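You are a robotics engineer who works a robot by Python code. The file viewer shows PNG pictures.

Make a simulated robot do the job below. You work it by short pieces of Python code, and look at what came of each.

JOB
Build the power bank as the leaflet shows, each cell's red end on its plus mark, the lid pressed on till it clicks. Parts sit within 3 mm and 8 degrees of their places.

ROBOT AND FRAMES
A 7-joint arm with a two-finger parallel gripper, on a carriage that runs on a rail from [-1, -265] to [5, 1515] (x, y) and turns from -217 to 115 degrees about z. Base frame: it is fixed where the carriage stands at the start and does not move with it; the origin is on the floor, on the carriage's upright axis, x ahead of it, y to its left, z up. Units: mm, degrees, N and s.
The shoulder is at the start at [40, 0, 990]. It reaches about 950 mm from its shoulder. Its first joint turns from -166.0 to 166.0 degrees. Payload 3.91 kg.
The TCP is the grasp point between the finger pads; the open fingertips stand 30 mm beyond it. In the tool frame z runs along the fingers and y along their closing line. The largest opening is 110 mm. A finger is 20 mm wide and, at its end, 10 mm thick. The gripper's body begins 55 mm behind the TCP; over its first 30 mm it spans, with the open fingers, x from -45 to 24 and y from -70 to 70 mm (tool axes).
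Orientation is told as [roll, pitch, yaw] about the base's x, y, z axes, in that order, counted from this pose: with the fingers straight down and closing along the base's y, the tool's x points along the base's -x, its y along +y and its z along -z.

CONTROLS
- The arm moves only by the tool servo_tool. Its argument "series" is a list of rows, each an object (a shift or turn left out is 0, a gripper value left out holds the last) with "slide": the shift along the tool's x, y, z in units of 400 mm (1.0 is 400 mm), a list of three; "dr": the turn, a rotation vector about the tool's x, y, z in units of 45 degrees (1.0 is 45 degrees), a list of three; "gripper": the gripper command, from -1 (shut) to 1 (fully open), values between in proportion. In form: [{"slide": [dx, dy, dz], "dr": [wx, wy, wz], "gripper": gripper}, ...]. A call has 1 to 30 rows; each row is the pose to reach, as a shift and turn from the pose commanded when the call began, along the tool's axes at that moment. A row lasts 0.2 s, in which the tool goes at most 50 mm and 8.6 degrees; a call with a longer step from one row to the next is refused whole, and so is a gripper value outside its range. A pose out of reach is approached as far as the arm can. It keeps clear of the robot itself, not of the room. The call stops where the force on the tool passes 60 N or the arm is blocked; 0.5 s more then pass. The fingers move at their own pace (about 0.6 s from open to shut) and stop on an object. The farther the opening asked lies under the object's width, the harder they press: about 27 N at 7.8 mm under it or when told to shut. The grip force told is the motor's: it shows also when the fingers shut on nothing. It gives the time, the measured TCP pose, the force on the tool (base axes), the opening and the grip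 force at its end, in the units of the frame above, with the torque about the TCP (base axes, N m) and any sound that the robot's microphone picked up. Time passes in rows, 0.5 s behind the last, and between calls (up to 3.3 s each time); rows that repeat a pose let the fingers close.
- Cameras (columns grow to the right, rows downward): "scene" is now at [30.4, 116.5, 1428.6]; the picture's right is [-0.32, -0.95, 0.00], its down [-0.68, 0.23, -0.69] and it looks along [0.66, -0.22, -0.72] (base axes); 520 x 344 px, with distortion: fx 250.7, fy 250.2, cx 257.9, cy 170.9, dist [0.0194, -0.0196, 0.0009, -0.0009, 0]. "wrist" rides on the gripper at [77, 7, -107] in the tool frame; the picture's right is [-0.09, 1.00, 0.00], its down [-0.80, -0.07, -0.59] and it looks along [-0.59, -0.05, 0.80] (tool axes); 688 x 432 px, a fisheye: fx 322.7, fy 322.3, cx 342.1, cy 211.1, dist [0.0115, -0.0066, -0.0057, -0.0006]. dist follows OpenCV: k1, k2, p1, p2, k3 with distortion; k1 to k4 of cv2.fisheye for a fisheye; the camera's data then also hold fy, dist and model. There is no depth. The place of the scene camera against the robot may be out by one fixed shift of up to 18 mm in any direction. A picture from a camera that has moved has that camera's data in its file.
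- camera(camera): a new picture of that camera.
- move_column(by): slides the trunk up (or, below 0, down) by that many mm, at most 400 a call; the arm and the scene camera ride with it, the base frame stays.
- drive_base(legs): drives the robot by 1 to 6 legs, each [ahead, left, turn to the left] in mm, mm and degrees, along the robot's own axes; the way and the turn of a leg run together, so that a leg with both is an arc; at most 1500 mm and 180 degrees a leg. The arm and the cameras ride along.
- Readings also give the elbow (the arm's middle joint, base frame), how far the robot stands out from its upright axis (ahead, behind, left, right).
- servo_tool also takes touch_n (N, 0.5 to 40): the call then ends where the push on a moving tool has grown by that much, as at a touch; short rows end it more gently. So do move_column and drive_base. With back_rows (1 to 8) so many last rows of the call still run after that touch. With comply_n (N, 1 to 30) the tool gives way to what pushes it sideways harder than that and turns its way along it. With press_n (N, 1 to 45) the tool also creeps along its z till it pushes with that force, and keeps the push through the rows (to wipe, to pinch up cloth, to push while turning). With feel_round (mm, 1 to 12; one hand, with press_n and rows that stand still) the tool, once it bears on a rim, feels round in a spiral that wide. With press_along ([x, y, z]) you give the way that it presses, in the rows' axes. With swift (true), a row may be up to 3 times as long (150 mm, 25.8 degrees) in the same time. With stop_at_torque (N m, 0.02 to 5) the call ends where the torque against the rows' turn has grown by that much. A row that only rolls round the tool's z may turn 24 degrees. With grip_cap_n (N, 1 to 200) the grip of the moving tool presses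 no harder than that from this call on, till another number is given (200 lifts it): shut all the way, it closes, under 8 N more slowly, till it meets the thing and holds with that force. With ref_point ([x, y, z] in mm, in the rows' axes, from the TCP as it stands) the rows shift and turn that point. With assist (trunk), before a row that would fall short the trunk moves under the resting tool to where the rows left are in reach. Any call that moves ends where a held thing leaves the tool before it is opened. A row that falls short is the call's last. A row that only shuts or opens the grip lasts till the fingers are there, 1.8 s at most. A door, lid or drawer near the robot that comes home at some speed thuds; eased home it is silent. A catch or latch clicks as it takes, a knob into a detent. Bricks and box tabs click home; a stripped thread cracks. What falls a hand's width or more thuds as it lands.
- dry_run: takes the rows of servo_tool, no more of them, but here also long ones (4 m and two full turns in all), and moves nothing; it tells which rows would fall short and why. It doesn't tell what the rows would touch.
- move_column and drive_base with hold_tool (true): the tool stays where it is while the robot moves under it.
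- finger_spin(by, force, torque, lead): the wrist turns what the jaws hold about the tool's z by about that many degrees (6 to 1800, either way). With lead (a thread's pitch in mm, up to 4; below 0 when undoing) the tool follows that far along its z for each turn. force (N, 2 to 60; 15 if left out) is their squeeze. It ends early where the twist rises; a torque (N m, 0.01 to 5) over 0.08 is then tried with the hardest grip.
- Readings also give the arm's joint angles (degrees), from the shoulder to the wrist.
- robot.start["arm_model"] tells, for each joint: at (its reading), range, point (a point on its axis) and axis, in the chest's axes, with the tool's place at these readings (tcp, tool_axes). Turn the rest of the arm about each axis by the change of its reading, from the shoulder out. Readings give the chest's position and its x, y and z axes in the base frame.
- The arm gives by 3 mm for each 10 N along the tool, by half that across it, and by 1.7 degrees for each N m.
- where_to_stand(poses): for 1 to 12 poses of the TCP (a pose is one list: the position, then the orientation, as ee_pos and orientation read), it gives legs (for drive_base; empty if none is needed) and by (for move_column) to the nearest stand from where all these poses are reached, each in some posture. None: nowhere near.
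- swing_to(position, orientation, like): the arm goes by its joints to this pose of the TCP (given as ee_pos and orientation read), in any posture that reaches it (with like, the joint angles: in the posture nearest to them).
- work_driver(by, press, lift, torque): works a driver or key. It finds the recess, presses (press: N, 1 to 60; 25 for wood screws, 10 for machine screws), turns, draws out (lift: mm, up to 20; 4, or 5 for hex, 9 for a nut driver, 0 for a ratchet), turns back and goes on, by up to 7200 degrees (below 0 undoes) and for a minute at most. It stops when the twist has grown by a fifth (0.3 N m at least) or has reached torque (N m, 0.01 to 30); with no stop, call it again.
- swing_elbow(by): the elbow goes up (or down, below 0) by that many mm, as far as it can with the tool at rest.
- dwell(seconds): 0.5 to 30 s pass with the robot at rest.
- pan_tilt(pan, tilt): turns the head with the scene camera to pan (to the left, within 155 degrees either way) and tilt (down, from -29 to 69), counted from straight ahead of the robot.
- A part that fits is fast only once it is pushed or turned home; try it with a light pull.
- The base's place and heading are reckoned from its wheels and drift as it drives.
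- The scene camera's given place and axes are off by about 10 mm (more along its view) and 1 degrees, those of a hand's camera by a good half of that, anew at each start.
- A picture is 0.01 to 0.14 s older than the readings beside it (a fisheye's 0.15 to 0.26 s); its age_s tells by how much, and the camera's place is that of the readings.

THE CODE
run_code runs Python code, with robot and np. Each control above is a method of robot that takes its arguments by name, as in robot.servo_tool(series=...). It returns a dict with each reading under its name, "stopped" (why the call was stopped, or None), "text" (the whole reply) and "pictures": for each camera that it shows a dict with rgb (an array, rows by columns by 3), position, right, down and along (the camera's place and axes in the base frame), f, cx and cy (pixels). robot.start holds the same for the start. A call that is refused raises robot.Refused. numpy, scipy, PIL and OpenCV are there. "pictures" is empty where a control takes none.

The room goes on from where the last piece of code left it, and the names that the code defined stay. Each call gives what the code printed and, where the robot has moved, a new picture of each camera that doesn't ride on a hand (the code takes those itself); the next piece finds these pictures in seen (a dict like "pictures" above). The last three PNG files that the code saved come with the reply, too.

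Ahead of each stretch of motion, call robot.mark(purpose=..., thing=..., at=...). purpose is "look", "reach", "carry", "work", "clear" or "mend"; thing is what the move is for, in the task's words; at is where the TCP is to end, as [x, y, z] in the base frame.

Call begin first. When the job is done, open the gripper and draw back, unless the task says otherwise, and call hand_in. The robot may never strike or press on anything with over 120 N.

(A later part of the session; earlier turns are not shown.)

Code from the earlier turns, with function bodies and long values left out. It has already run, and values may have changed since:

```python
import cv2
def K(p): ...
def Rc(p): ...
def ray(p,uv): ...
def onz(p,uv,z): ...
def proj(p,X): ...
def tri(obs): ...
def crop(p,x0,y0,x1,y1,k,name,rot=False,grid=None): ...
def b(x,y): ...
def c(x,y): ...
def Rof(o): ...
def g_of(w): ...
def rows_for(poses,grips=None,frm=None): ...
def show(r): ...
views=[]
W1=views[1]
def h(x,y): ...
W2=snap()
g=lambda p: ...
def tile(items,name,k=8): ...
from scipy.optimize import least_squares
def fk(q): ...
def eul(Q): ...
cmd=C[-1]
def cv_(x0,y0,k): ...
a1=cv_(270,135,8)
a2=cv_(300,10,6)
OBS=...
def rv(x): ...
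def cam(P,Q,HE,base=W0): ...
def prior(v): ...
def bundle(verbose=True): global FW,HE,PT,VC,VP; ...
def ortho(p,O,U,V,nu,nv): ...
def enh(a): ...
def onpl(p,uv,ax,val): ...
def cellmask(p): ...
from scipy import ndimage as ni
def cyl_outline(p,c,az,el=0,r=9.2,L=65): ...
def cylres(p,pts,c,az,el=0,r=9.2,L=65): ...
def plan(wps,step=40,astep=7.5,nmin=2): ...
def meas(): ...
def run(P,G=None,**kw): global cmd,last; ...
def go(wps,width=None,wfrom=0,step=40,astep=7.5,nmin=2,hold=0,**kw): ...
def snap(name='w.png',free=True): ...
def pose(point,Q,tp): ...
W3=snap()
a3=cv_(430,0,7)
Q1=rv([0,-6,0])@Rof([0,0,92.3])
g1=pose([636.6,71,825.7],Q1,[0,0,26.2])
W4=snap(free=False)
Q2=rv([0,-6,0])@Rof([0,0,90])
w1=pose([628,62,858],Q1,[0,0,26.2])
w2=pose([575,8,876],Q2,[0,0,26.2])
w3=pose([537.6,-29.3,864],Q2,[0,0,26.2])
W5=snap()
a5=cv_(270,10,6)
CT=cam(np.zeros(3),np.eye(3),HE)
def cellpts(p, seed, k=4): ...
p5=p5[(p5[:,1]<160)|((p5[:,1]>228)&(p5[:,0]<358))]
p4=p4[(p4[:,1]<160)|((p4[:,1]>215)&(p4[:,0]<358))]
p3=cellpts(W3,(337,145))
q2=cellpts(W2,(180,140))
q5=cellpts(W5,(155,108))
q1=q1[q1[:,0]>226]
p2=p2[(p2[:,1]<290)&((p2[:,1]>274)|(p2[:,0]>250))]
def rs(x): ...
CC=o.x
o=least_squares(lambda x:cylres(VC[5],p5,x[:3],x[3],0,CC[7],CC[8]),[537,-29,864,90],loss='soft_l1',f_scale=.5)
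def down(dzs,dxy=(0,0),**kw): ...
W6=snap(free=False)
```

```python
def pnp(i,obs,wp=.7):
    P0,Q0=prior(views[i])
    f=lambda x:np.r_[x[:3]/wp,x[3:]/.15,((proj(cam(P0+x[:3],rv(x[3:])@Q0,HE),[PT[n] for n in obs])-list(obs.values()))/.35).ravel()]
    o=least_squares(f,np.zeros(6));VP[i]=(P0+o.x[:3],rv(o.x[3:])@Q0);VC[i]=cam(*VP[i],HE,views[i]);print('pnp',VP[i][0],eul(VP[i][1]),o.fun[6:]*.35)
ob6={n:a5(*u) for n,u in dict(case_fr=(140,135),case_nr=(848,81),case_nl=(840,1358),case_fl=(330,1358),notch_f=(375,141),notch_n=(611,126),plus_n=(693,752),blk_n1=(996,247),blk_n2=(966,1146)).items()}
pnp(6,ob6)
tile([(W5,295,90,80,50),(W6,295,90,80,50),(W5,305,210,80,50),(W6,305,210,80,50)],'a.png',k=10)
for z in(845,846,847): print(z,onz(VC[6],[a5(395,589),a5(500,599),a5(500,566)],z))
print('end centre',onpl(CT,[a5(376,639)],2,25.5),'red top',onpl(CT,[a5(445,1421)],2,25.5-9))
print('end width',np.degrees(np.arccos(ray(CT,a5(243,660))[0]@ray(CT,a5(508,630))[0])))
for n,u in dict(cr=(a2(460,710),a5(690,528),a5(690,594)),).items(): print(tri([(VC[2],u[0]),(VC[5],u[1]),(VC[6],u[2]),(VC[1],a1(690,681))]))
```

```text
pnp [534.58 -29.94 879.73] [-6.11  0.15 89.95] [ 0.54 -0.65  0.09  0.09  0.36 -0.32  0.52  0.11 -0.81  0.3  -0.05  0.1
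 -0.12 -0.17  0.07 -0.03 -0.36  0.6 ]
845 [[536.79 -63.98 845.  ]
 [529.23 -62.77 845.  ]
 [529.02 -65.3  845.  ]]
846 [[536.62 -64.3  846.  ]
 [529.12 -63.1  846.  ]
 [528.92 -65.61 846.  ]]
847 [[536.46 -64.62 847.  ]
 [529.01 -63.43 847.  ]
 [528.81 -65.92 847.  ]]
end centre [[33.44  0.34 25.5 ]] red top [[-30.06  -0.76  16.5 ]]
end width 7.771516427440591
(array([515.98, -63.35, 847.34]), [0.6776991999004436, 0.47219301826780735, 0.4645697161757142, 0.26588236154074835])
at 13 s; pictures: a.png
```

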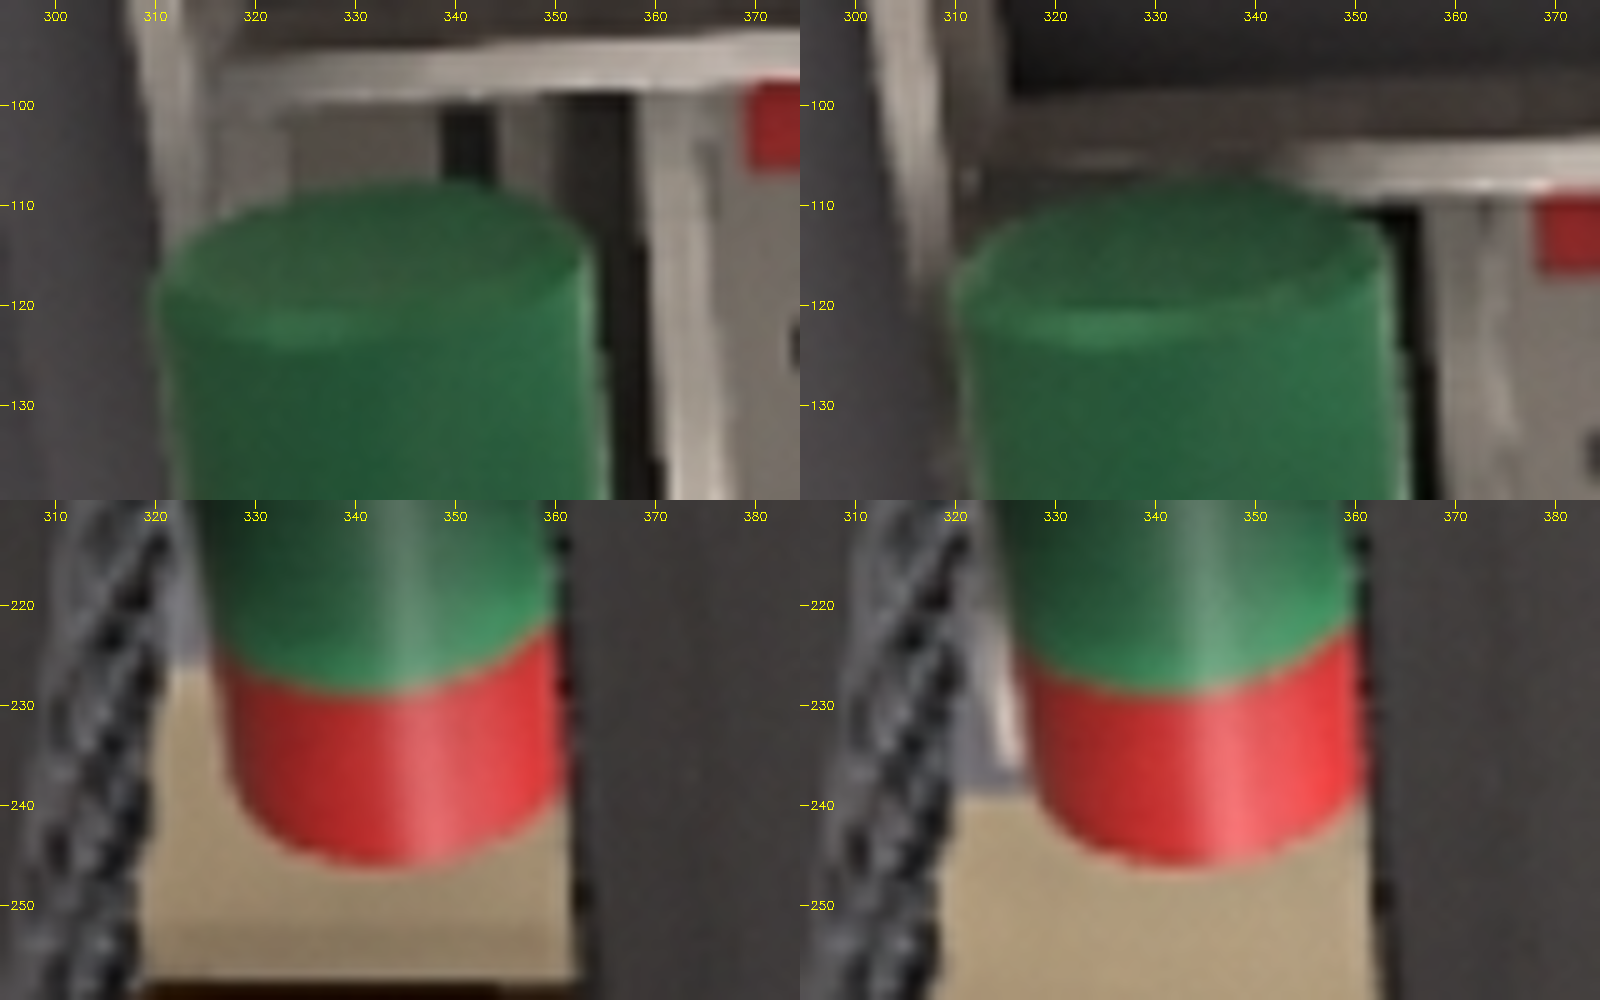

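```python
P0,Q=cmd
run([(P0+d,Q) for d in ([0,1.4,0.3],[0,2,0],[0,2,-1],[0,2,-2],[0,2,-3],[0,2,-4],[0,2,-5])],touch_n=3)
W7=snap(free=False)
crop(W7,270,10,440,270,6,'a.png',grid=10)
```

```text
{'time_s': 14.2, 'ee_pos': [535.8, -28.1, 878.4], 'orientation': [-6.2, 0.1, 89.8], 'contact_force': [-0.7, 0.2, 0.5], 'ft_torque': [0.02, -0.01, 0.04], 'grip_width': 16.8, 'grasp_force': 26.4, 'stopped': "stopped in row 6: the force on the tool changed by as much as was asked; the commanded pose now lies on the row's line, as far along as the tool got"}
  > joints allow a turn about the tool's z of: [320.0, -130.0]
  > stopped in row 6: the force on the tool changed by as much as was asked; the commanded pose now lies on the row's line, as far along as the tool got
cmd [535.36 -27.4  878.62] [-6.18  0.07 89.84] fk [534.93 -26.69 878.84] chest [0.6, 0.6, 990.0] elbow [237.1, -53.8, 1312.3]
view 7 [535.8 -28.1 878.4] [-6.2  0.1 89.8]
prior [535.59 -27.57 878.83] [-6.23  0.1  89.81]
at 14 s; pictures: scene, w.png, a.png
```

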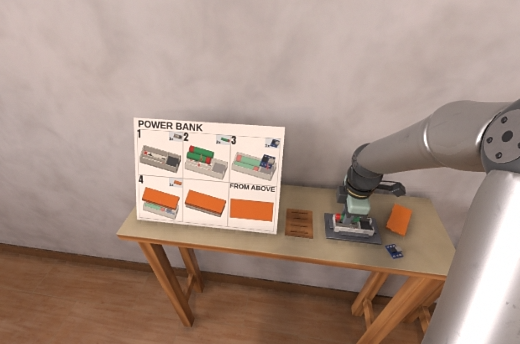

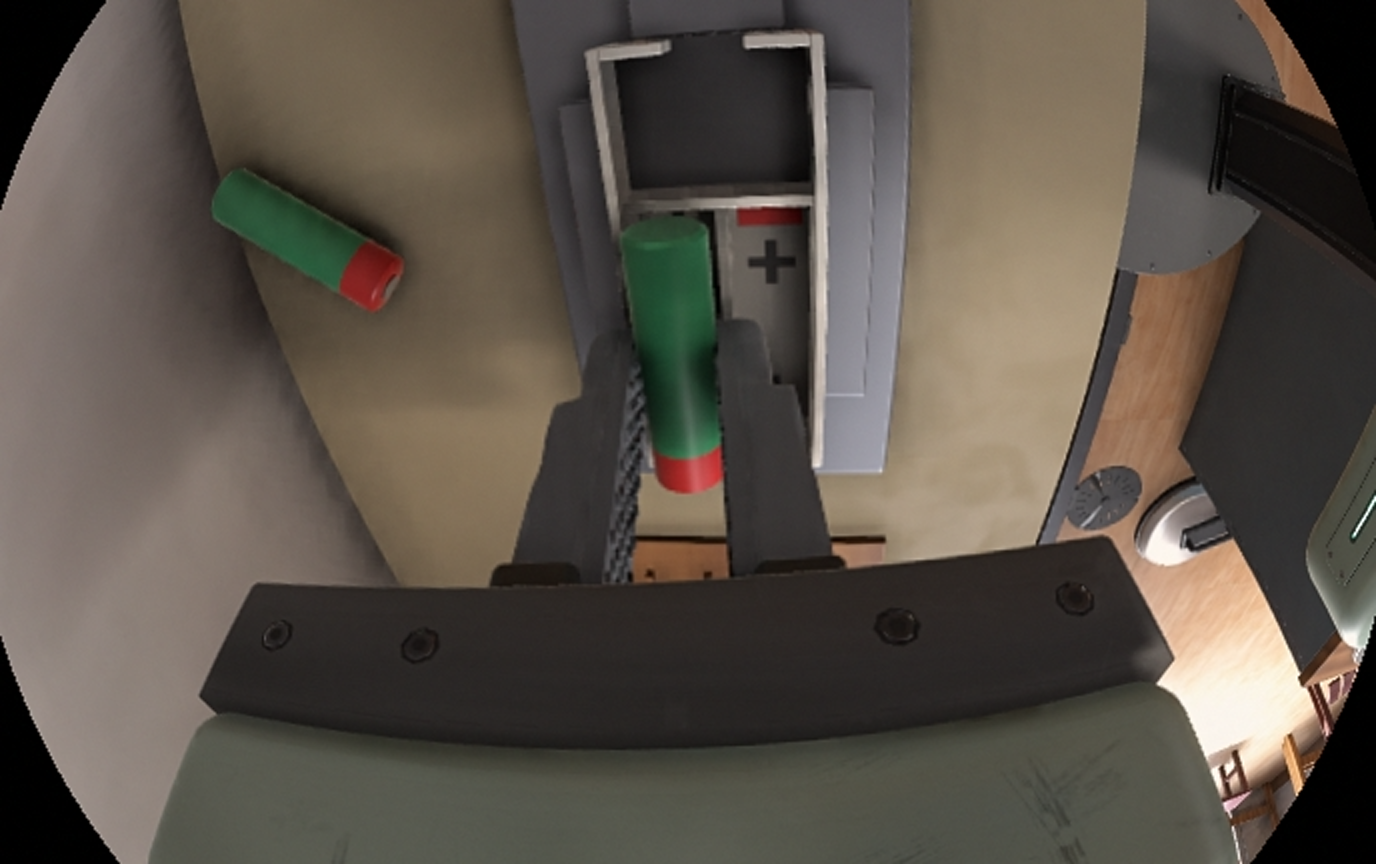

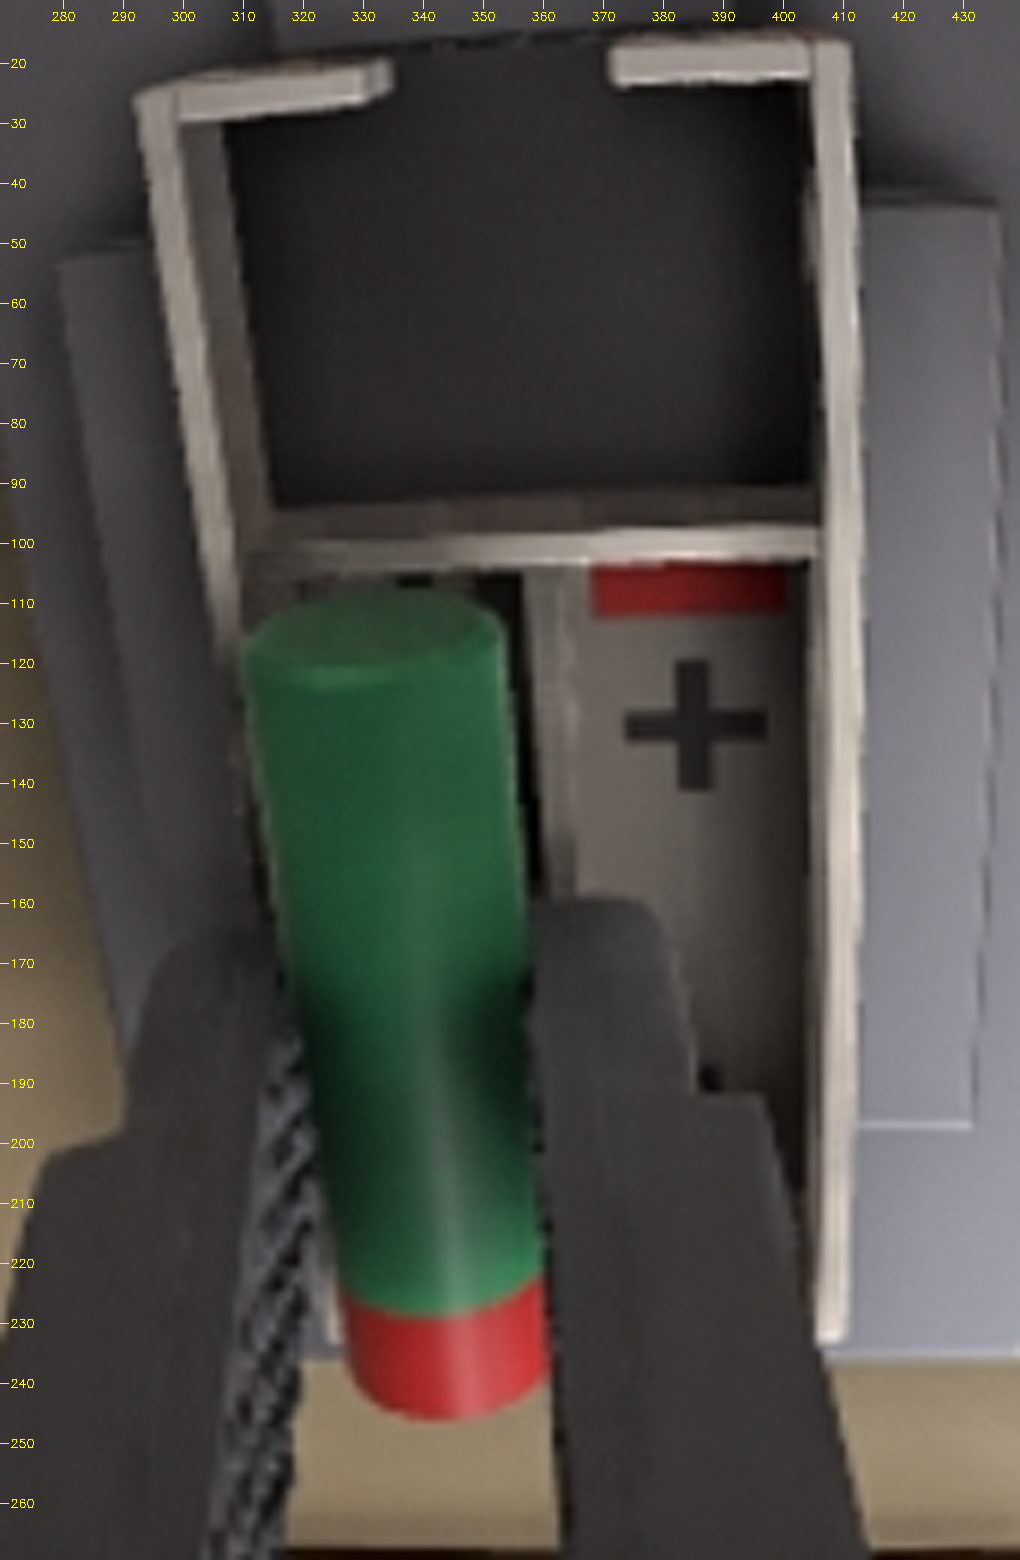

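```python
robot.mark(purpose='clear',thing='first cell',at=[round(float(v)) for v in cmd[0]])
run([cmd,cmd],[g_of(21),g_of(26)])
W8=snap(free=False)
crop(W8,270,10,440,270,6,'a.png',grid=10)
```

```text
{'time_s': 14.9, 'ee_pos': [535.7, -28.6, 878.6], 'orientation': [-6.2, 0.1, 89.8], 'contact_force': [-0.3, -0.8, -0.2], 'ft_torque': [0.03, -0.03, 0.01], 'grip_width': 26.3, 'grasp_force': 0.1, 'stopped': None}
  > mean force: [0.18, 0.18, 0.47]
  > joints allow a turn about the tool's z of: [320.0, -130.0]
cmd [535.36 -27.4  878.62] [-6.18  0.07 89.84] fk [534.95 -26.7  878.95] chest [0.6, 0.6, 990.0] elbow [237.1, -53.8, 1312.3]
view 8 [535.7 -28.6 878.6] [-6.2  0.1 89.8]
prior [535.48 -28.06 878.98] [-6.23  0.09 89.81]
at 15 s; pictures: scene, w.png, a.png
```

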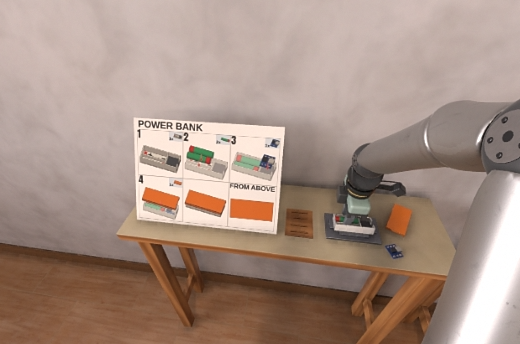

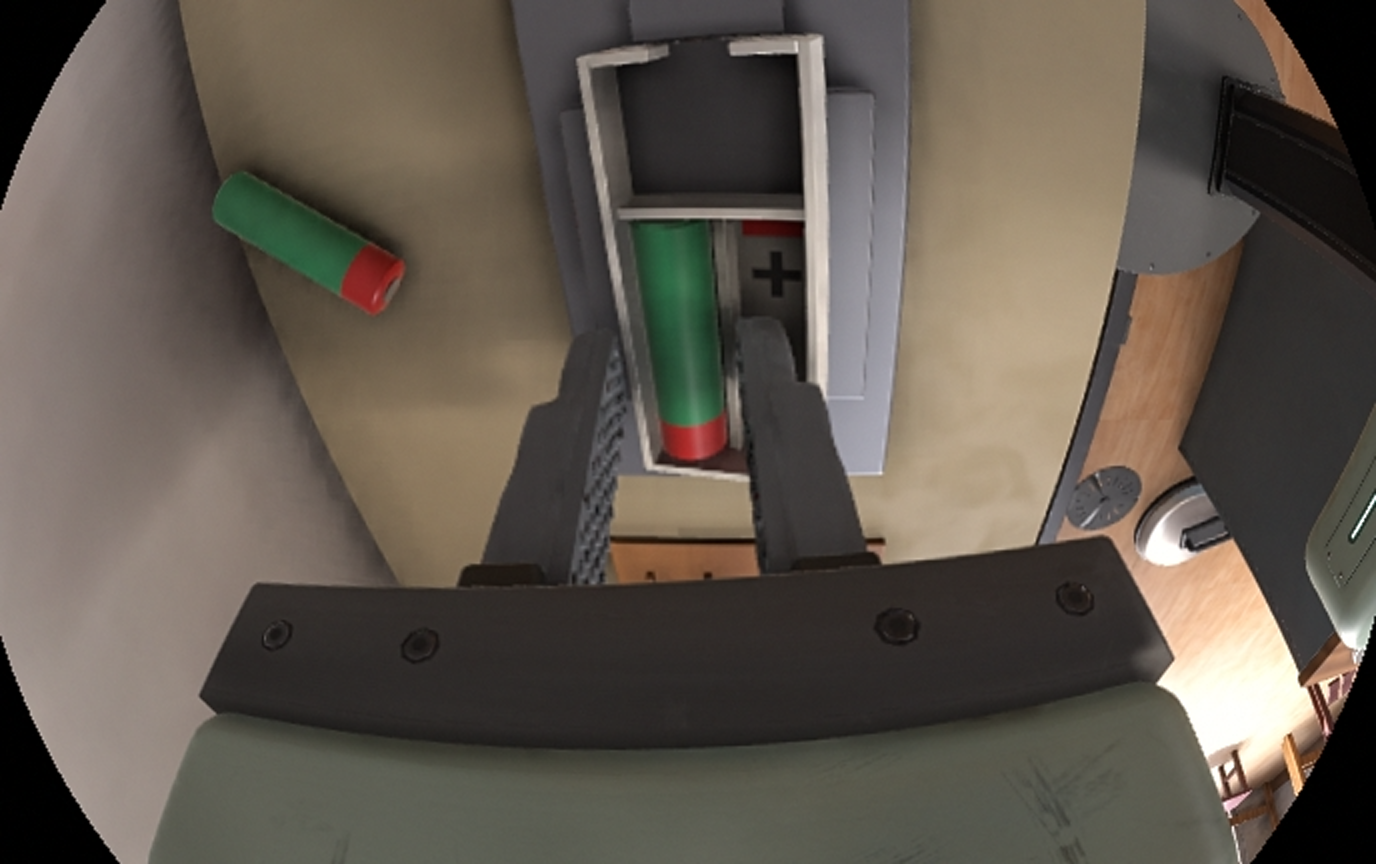

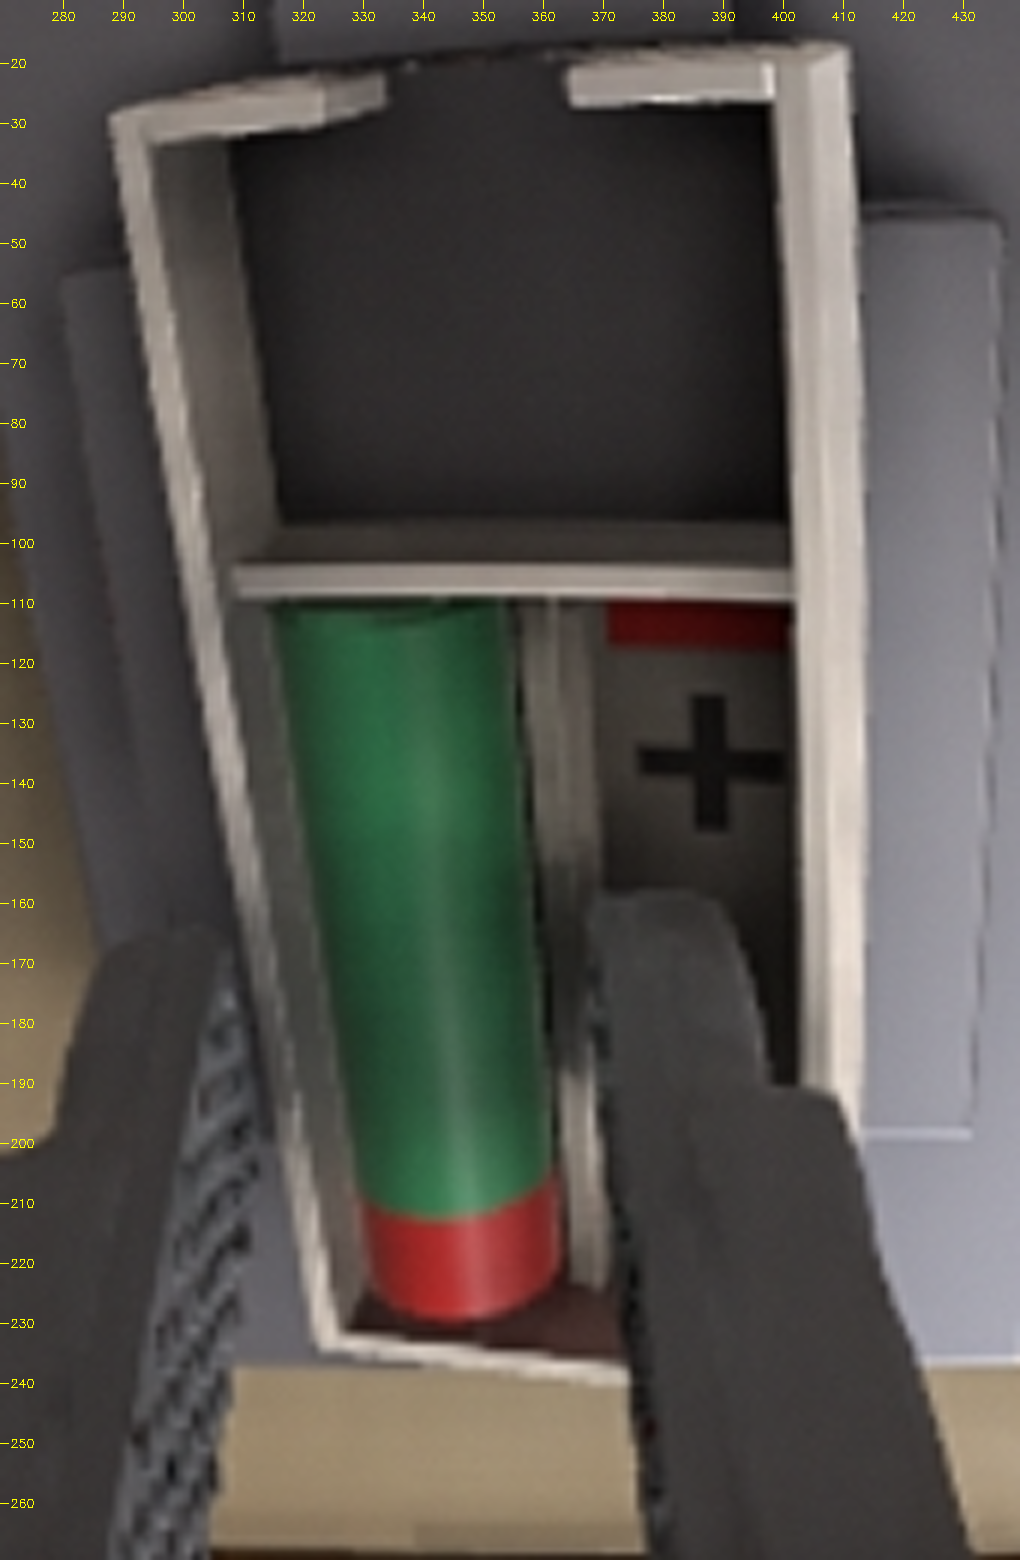

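```python
W9=snap(free=False)
crop(W9,270,10,440,270,6,'a.png',grid=10)
crop(seen['scene'],315,170,395,250,12,'b.png',grid=10)
pnp(8,{'blk_n1':a5(1000,220),'blk_n2':a5(972,1138),'plate_nl':h(883,474),'wood_nr':h(886,544)})
ob={n:a5(*u) for n,u in dict(case_fr=(107,117),case_nr=(810,62),case_fl=(318,1351),notch_f=(325,123),notch_n=(570,107),plus_n=(710,762)).items()}
X=np.array([PT[n] for n in ob]);c0=np.array([526.6,-46.5,826.5])
o=least_squares(lambda x:(proj(VC[8],(X-c0)@rv(x[3:]).T+c0+x[:3])-list(ob.values())).ravel(),np.zeros(6));print(o.x,o.fun)
x=o.x;print((np.array([[549.6,-28,849.7],[503.6,-28,849.7],[549.6,-28,826.5],[503.6,-28,826.5]])-c0)@rv(x[3:]).T+c0+x[:3])
```

```text
view 9 [535.7 -28.6 878.6] [-6.2  0.1 89.8]
prior [535.48 -28.06 878.98] [-6.23  0.09 89.81]
pnp [534.86 -27.95 878.74] [-6.21  0.13 89.77] [ 0.14  0.07 -0.13 -0.28 -0.09  0.56  0.15 -0.39]
[-1.65  0.49  3.53  0.33  9.52  0.25] [ 0.52 -0.46  0.78 -0.37  0.29  0.06 -0.15  0.5  -0.93  0.24 -0.49  0.02]
[[551.4  -27.52 849.22]
 [506.03 -27.75 856.83]
 [547.56 -27.4  826.34]
 [502.2  -27.62 833.95]]
at 15 s; pictures: w.png, a.png, b.png
```

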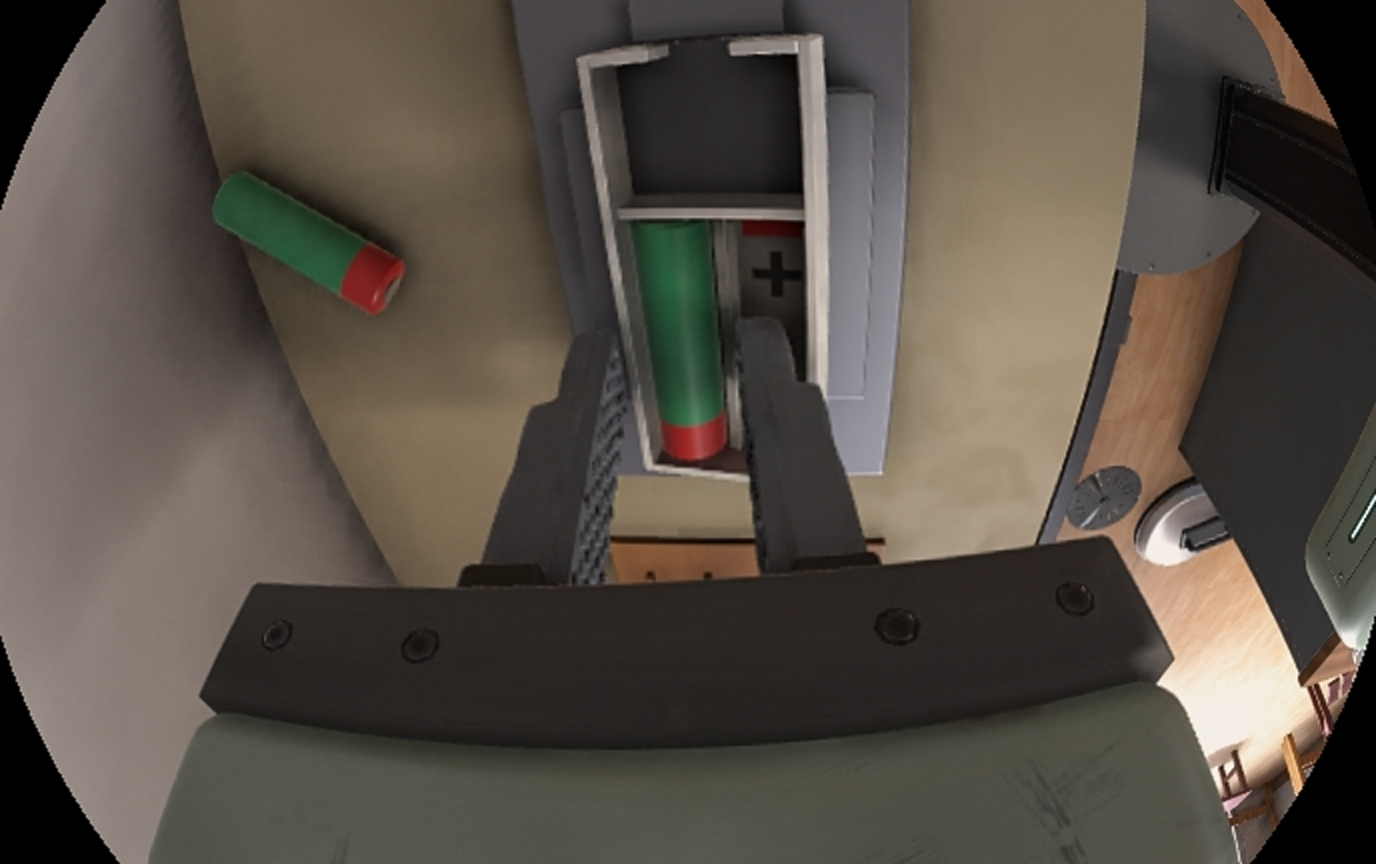

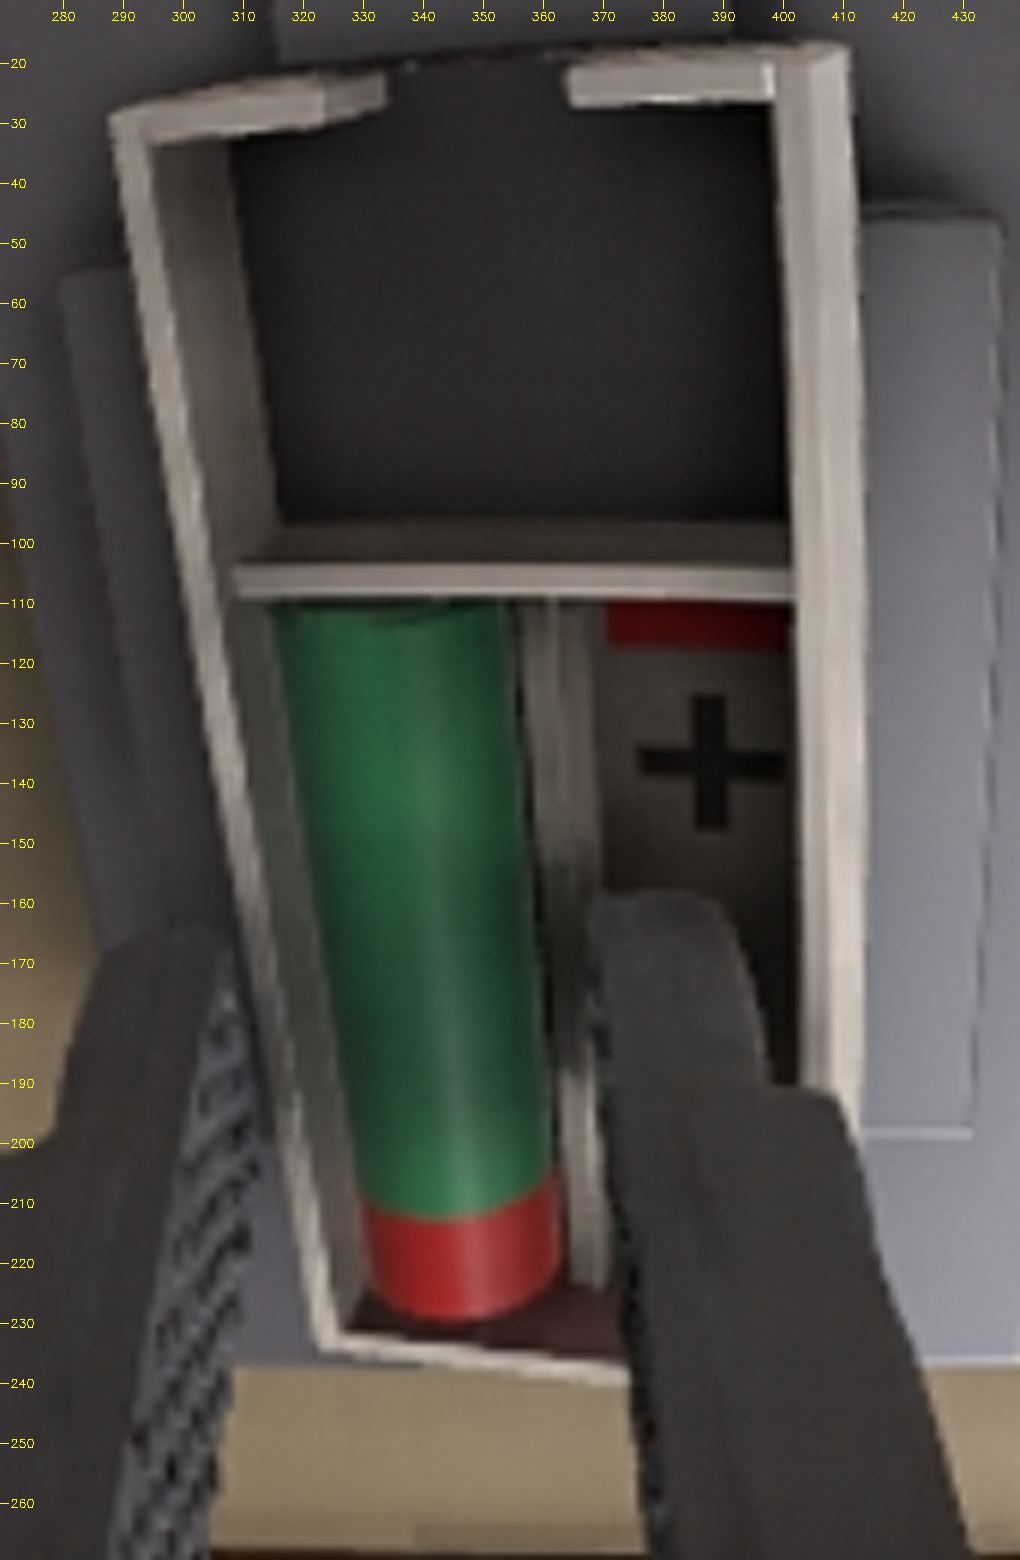

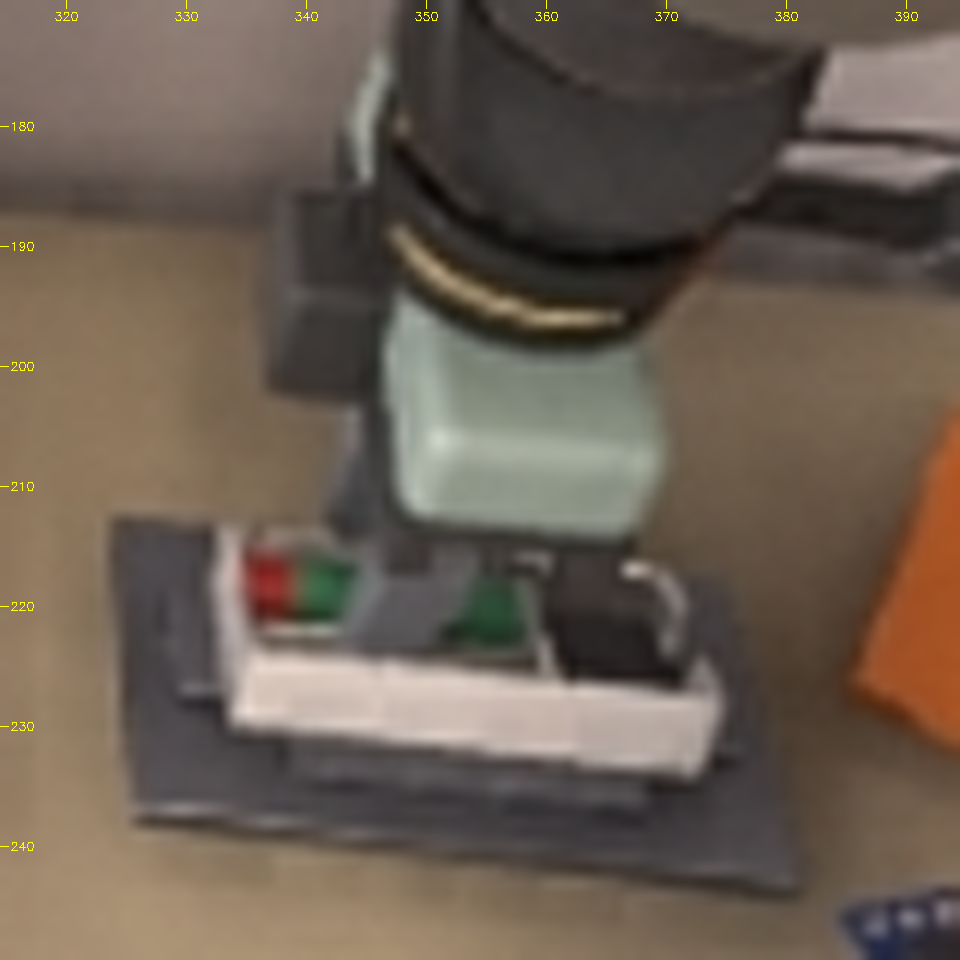

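```python
P0,Q=cmd
robot.mark(purpose='mend',thing='case',at=[round(float(v)) for v in P0+[-13,-12,3]])
run([(P0+d,Q) for d in ([0,-1,5],[-2,-5,12],[-9,-10,13.5],[-13,-12,12])])
down([1.5,3,4.5,6,7.3,8.4,9.2],touch_n=10)
W10=snap(free=False)
crop(W10,250,10,420,270,6,'a.png',grid=10)
```

```text
{'time_s': 16.0, 'ee_pos': [522.1, -38.6, 890.6], 'orientation': [-6.2, 0.1, 89.8], 'contact_force': [0.4, 0.8, -0.1], 'ft_torque': [0.03, -0.01, 0.03], 'grip_width': 26.3, 'grasp_force': 0.0, 'stopped': None}
  > joints allow a turn about the tool's z of: [320.0, -130.0]
cmd [522.36 -39.4  890.62] [-6.18  0.07 89.84] fk [521.69 -38.96 890.39] chest [0.6, 0.6, 990.0] elbow [221.2, -59.0, 1321.1]
{'time_s': 17.6, 'ee_pos': [521.1, -38.9, 889.7], 'orientation': [-6.1, 0.1, 89.9], 'contact_force': [1.1, -0.2, 2.5], 'ft_torque': [0.0, -0.01, -0.01], 'grip_width': 26.3, 'grasp_force': 0.0, 'stopped': "stopped in row 6: the force on the tool changed by as much as was asked; the commanded pose now lies on the row's line, as far along as the tool got"}
  > joints allow a turn about the tool's z of: [320.0, -130.0]
  > stopped in row 6: the force on the tool changed by as much as was asked; the commanded pose now lies on the row's line, as far along as the tool got
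cmd [521.31 -39.01 889.54] [-6.11  0.08 89.92] fk [521.53 -39.11 889.48] chest [0.6, 0.6, 989.9] elbow [221.4, -58.0, 1320.4]
view 10 [521.1 -38.9 889.7] [-6.1  0.1 89.9]
prior [521.59 -39.19 890.12] [-6.15  0.06 89.9 ]
at 18 s; pictures: scene, w.png, a.png
```

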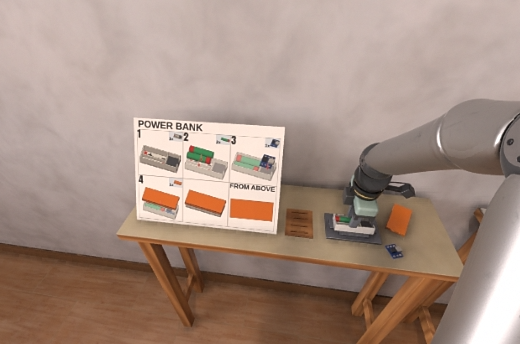

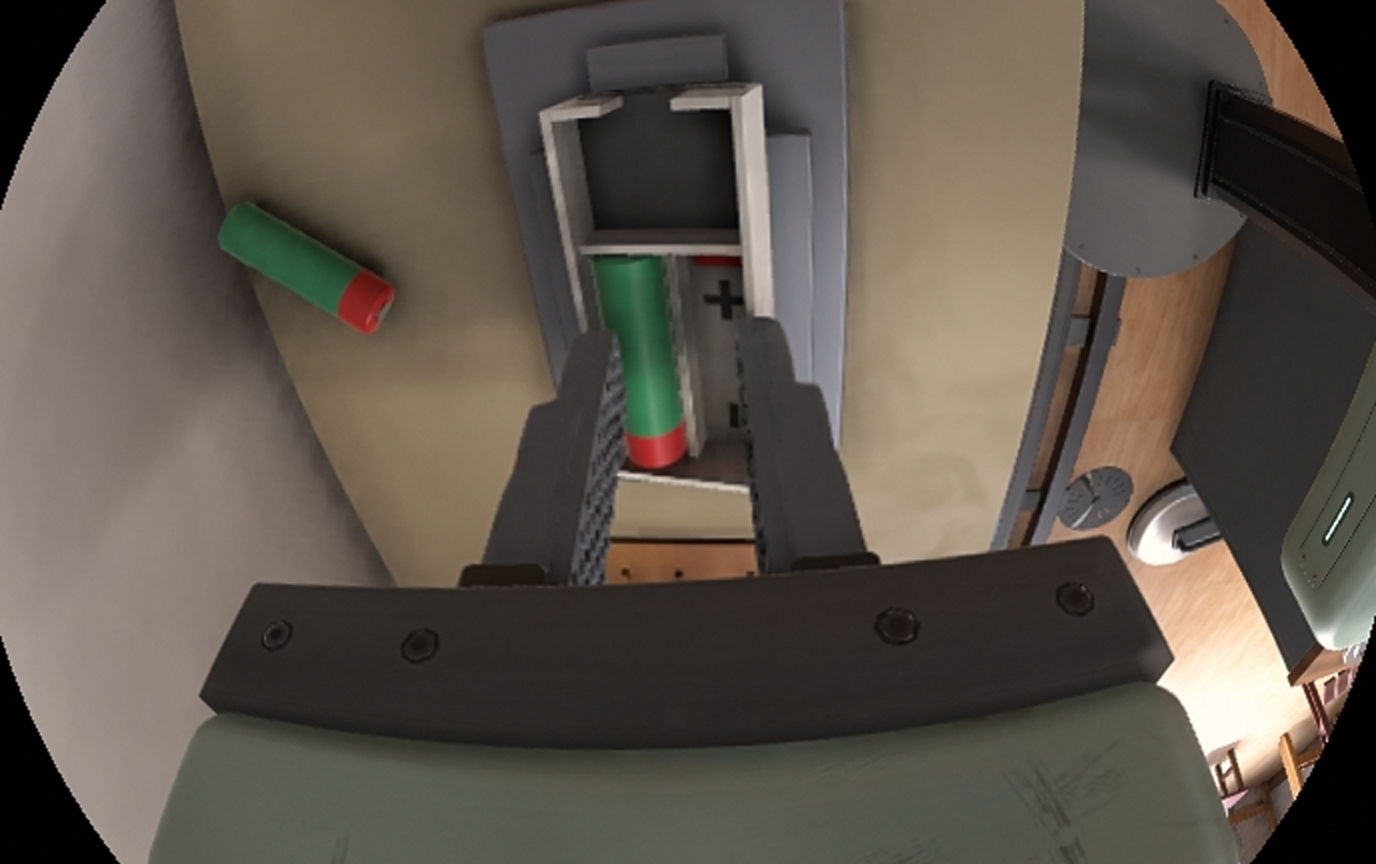

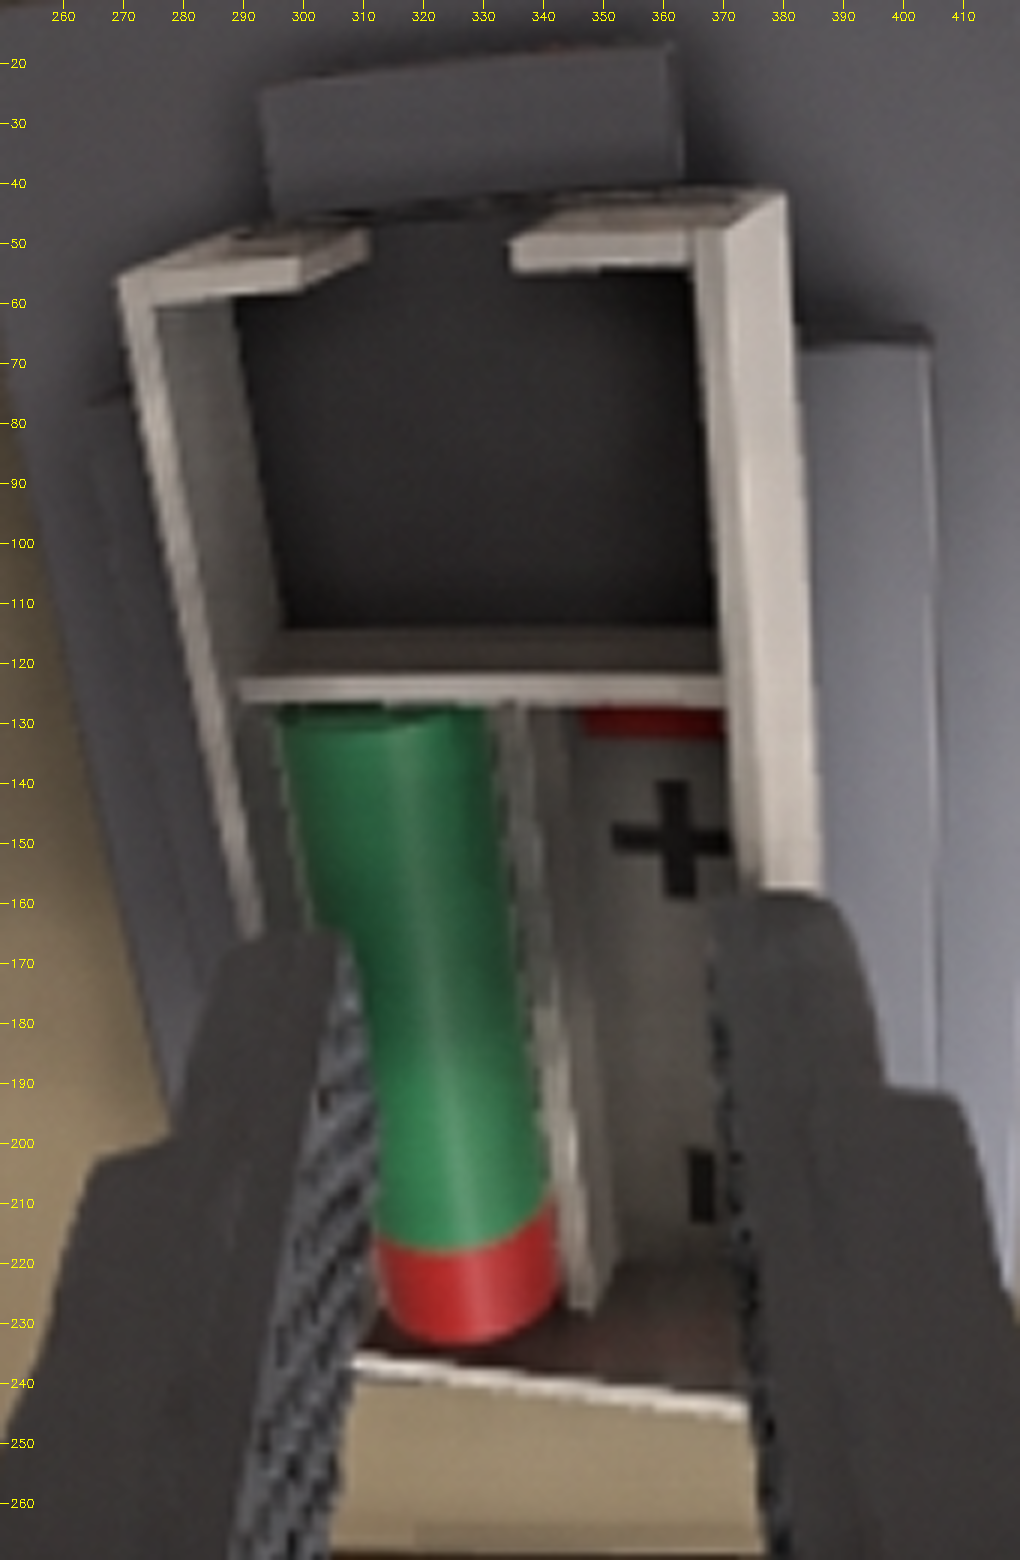

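```python
a10=cv_(250,10,6)
pnp(10,{'blk_n1':a10(932,346),'blk_r1':a10(261,91),'blk_r2':a10(675,44),'plate_fr':h(484,30)})
print('edge',onz(VC[10],[a10(786,192),a10(800,400),a10(822,880)],834.8),'blk outer',onz(VC[10],[a10(934,400),a10(941,880)],834.8))
print('end blk',onz(VC[10],[a10(261,91),a10(272,216),a10(675,44),a10(684,177)],834.8))
print('far blk',onz(VC[5],[a5(100,252)],834.8),onz(VC[3],[a3(392,125),a3(540,141)],834.8))
```

```text
pnp [521.75 -39.56 889.85] [-6.16  0.08 89.74] [ 0.32 -0.12  0.57 -0.54 -0.74  0.95 -0.25 -0.4 ]
edge [[502.82 -99.02 834.8 ]
 [502.75 -82.01 834.8 ]
 [502.73 -38.62 834.8 ]] blk outer [[492.11 -81.7  834.8 ]
 [492.13 -38.39 834.8 ]]
end blk [[ 542.55 -111.06  834.8 ]
 [ 543.12 -100.71  834.8 ]
 [ 510.33 -111.3   834.8 ]
 [ 510.53 -100.65  834.8 ]]
far blk [[560.82 -86.63 834.8 ]] [[561.84  -6.04 834.8 ]
 [551.01  -6.28 834.8 ]]
at 18 s; pictures: none, as the robot has not moved
```

```python
P0,Q=cmd
run([(P0+d,Q) for d in ([0.7,0,-.3],[1.4,0,-.6],[2.1,0,-.9],[2.6,0,-1.3])],touch_n=12)
W11=snap(free=False)
crop(W11,250,10,420,270,6,'a.png',grid=10)
```

```text
{'time_s': 18.9, 'ee_pos': [524.4, -38.1, 886.5], 'orientation': [-6.1, 0.1, 89.9], 'contact_force': [0.0, -0.4, 0.3], 'ft_torque': [0.02, -0.02, 0.01], 'grip_width': 26.5, 'grasp_force': 0.0, 'stopped': None}
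  > joints allow a turn about the tool's z of: [320.0, -130.0]
cmd [523.91 -39.01 888.24] [-6.11  0.08 89.92] fk [524.75 -38.85 887.17] chest [0.5, 0.6, 990.0] elbow [224.0, -58.6, 1318.6]
view 11 [524.4 -38.1 886.5] [-6.1  0.1 89.9]
prior [524.37 -38.6  887.21] [-6.11 -0.01 89.92]
at 19 s; pictures: scene, w.png, a.png
```

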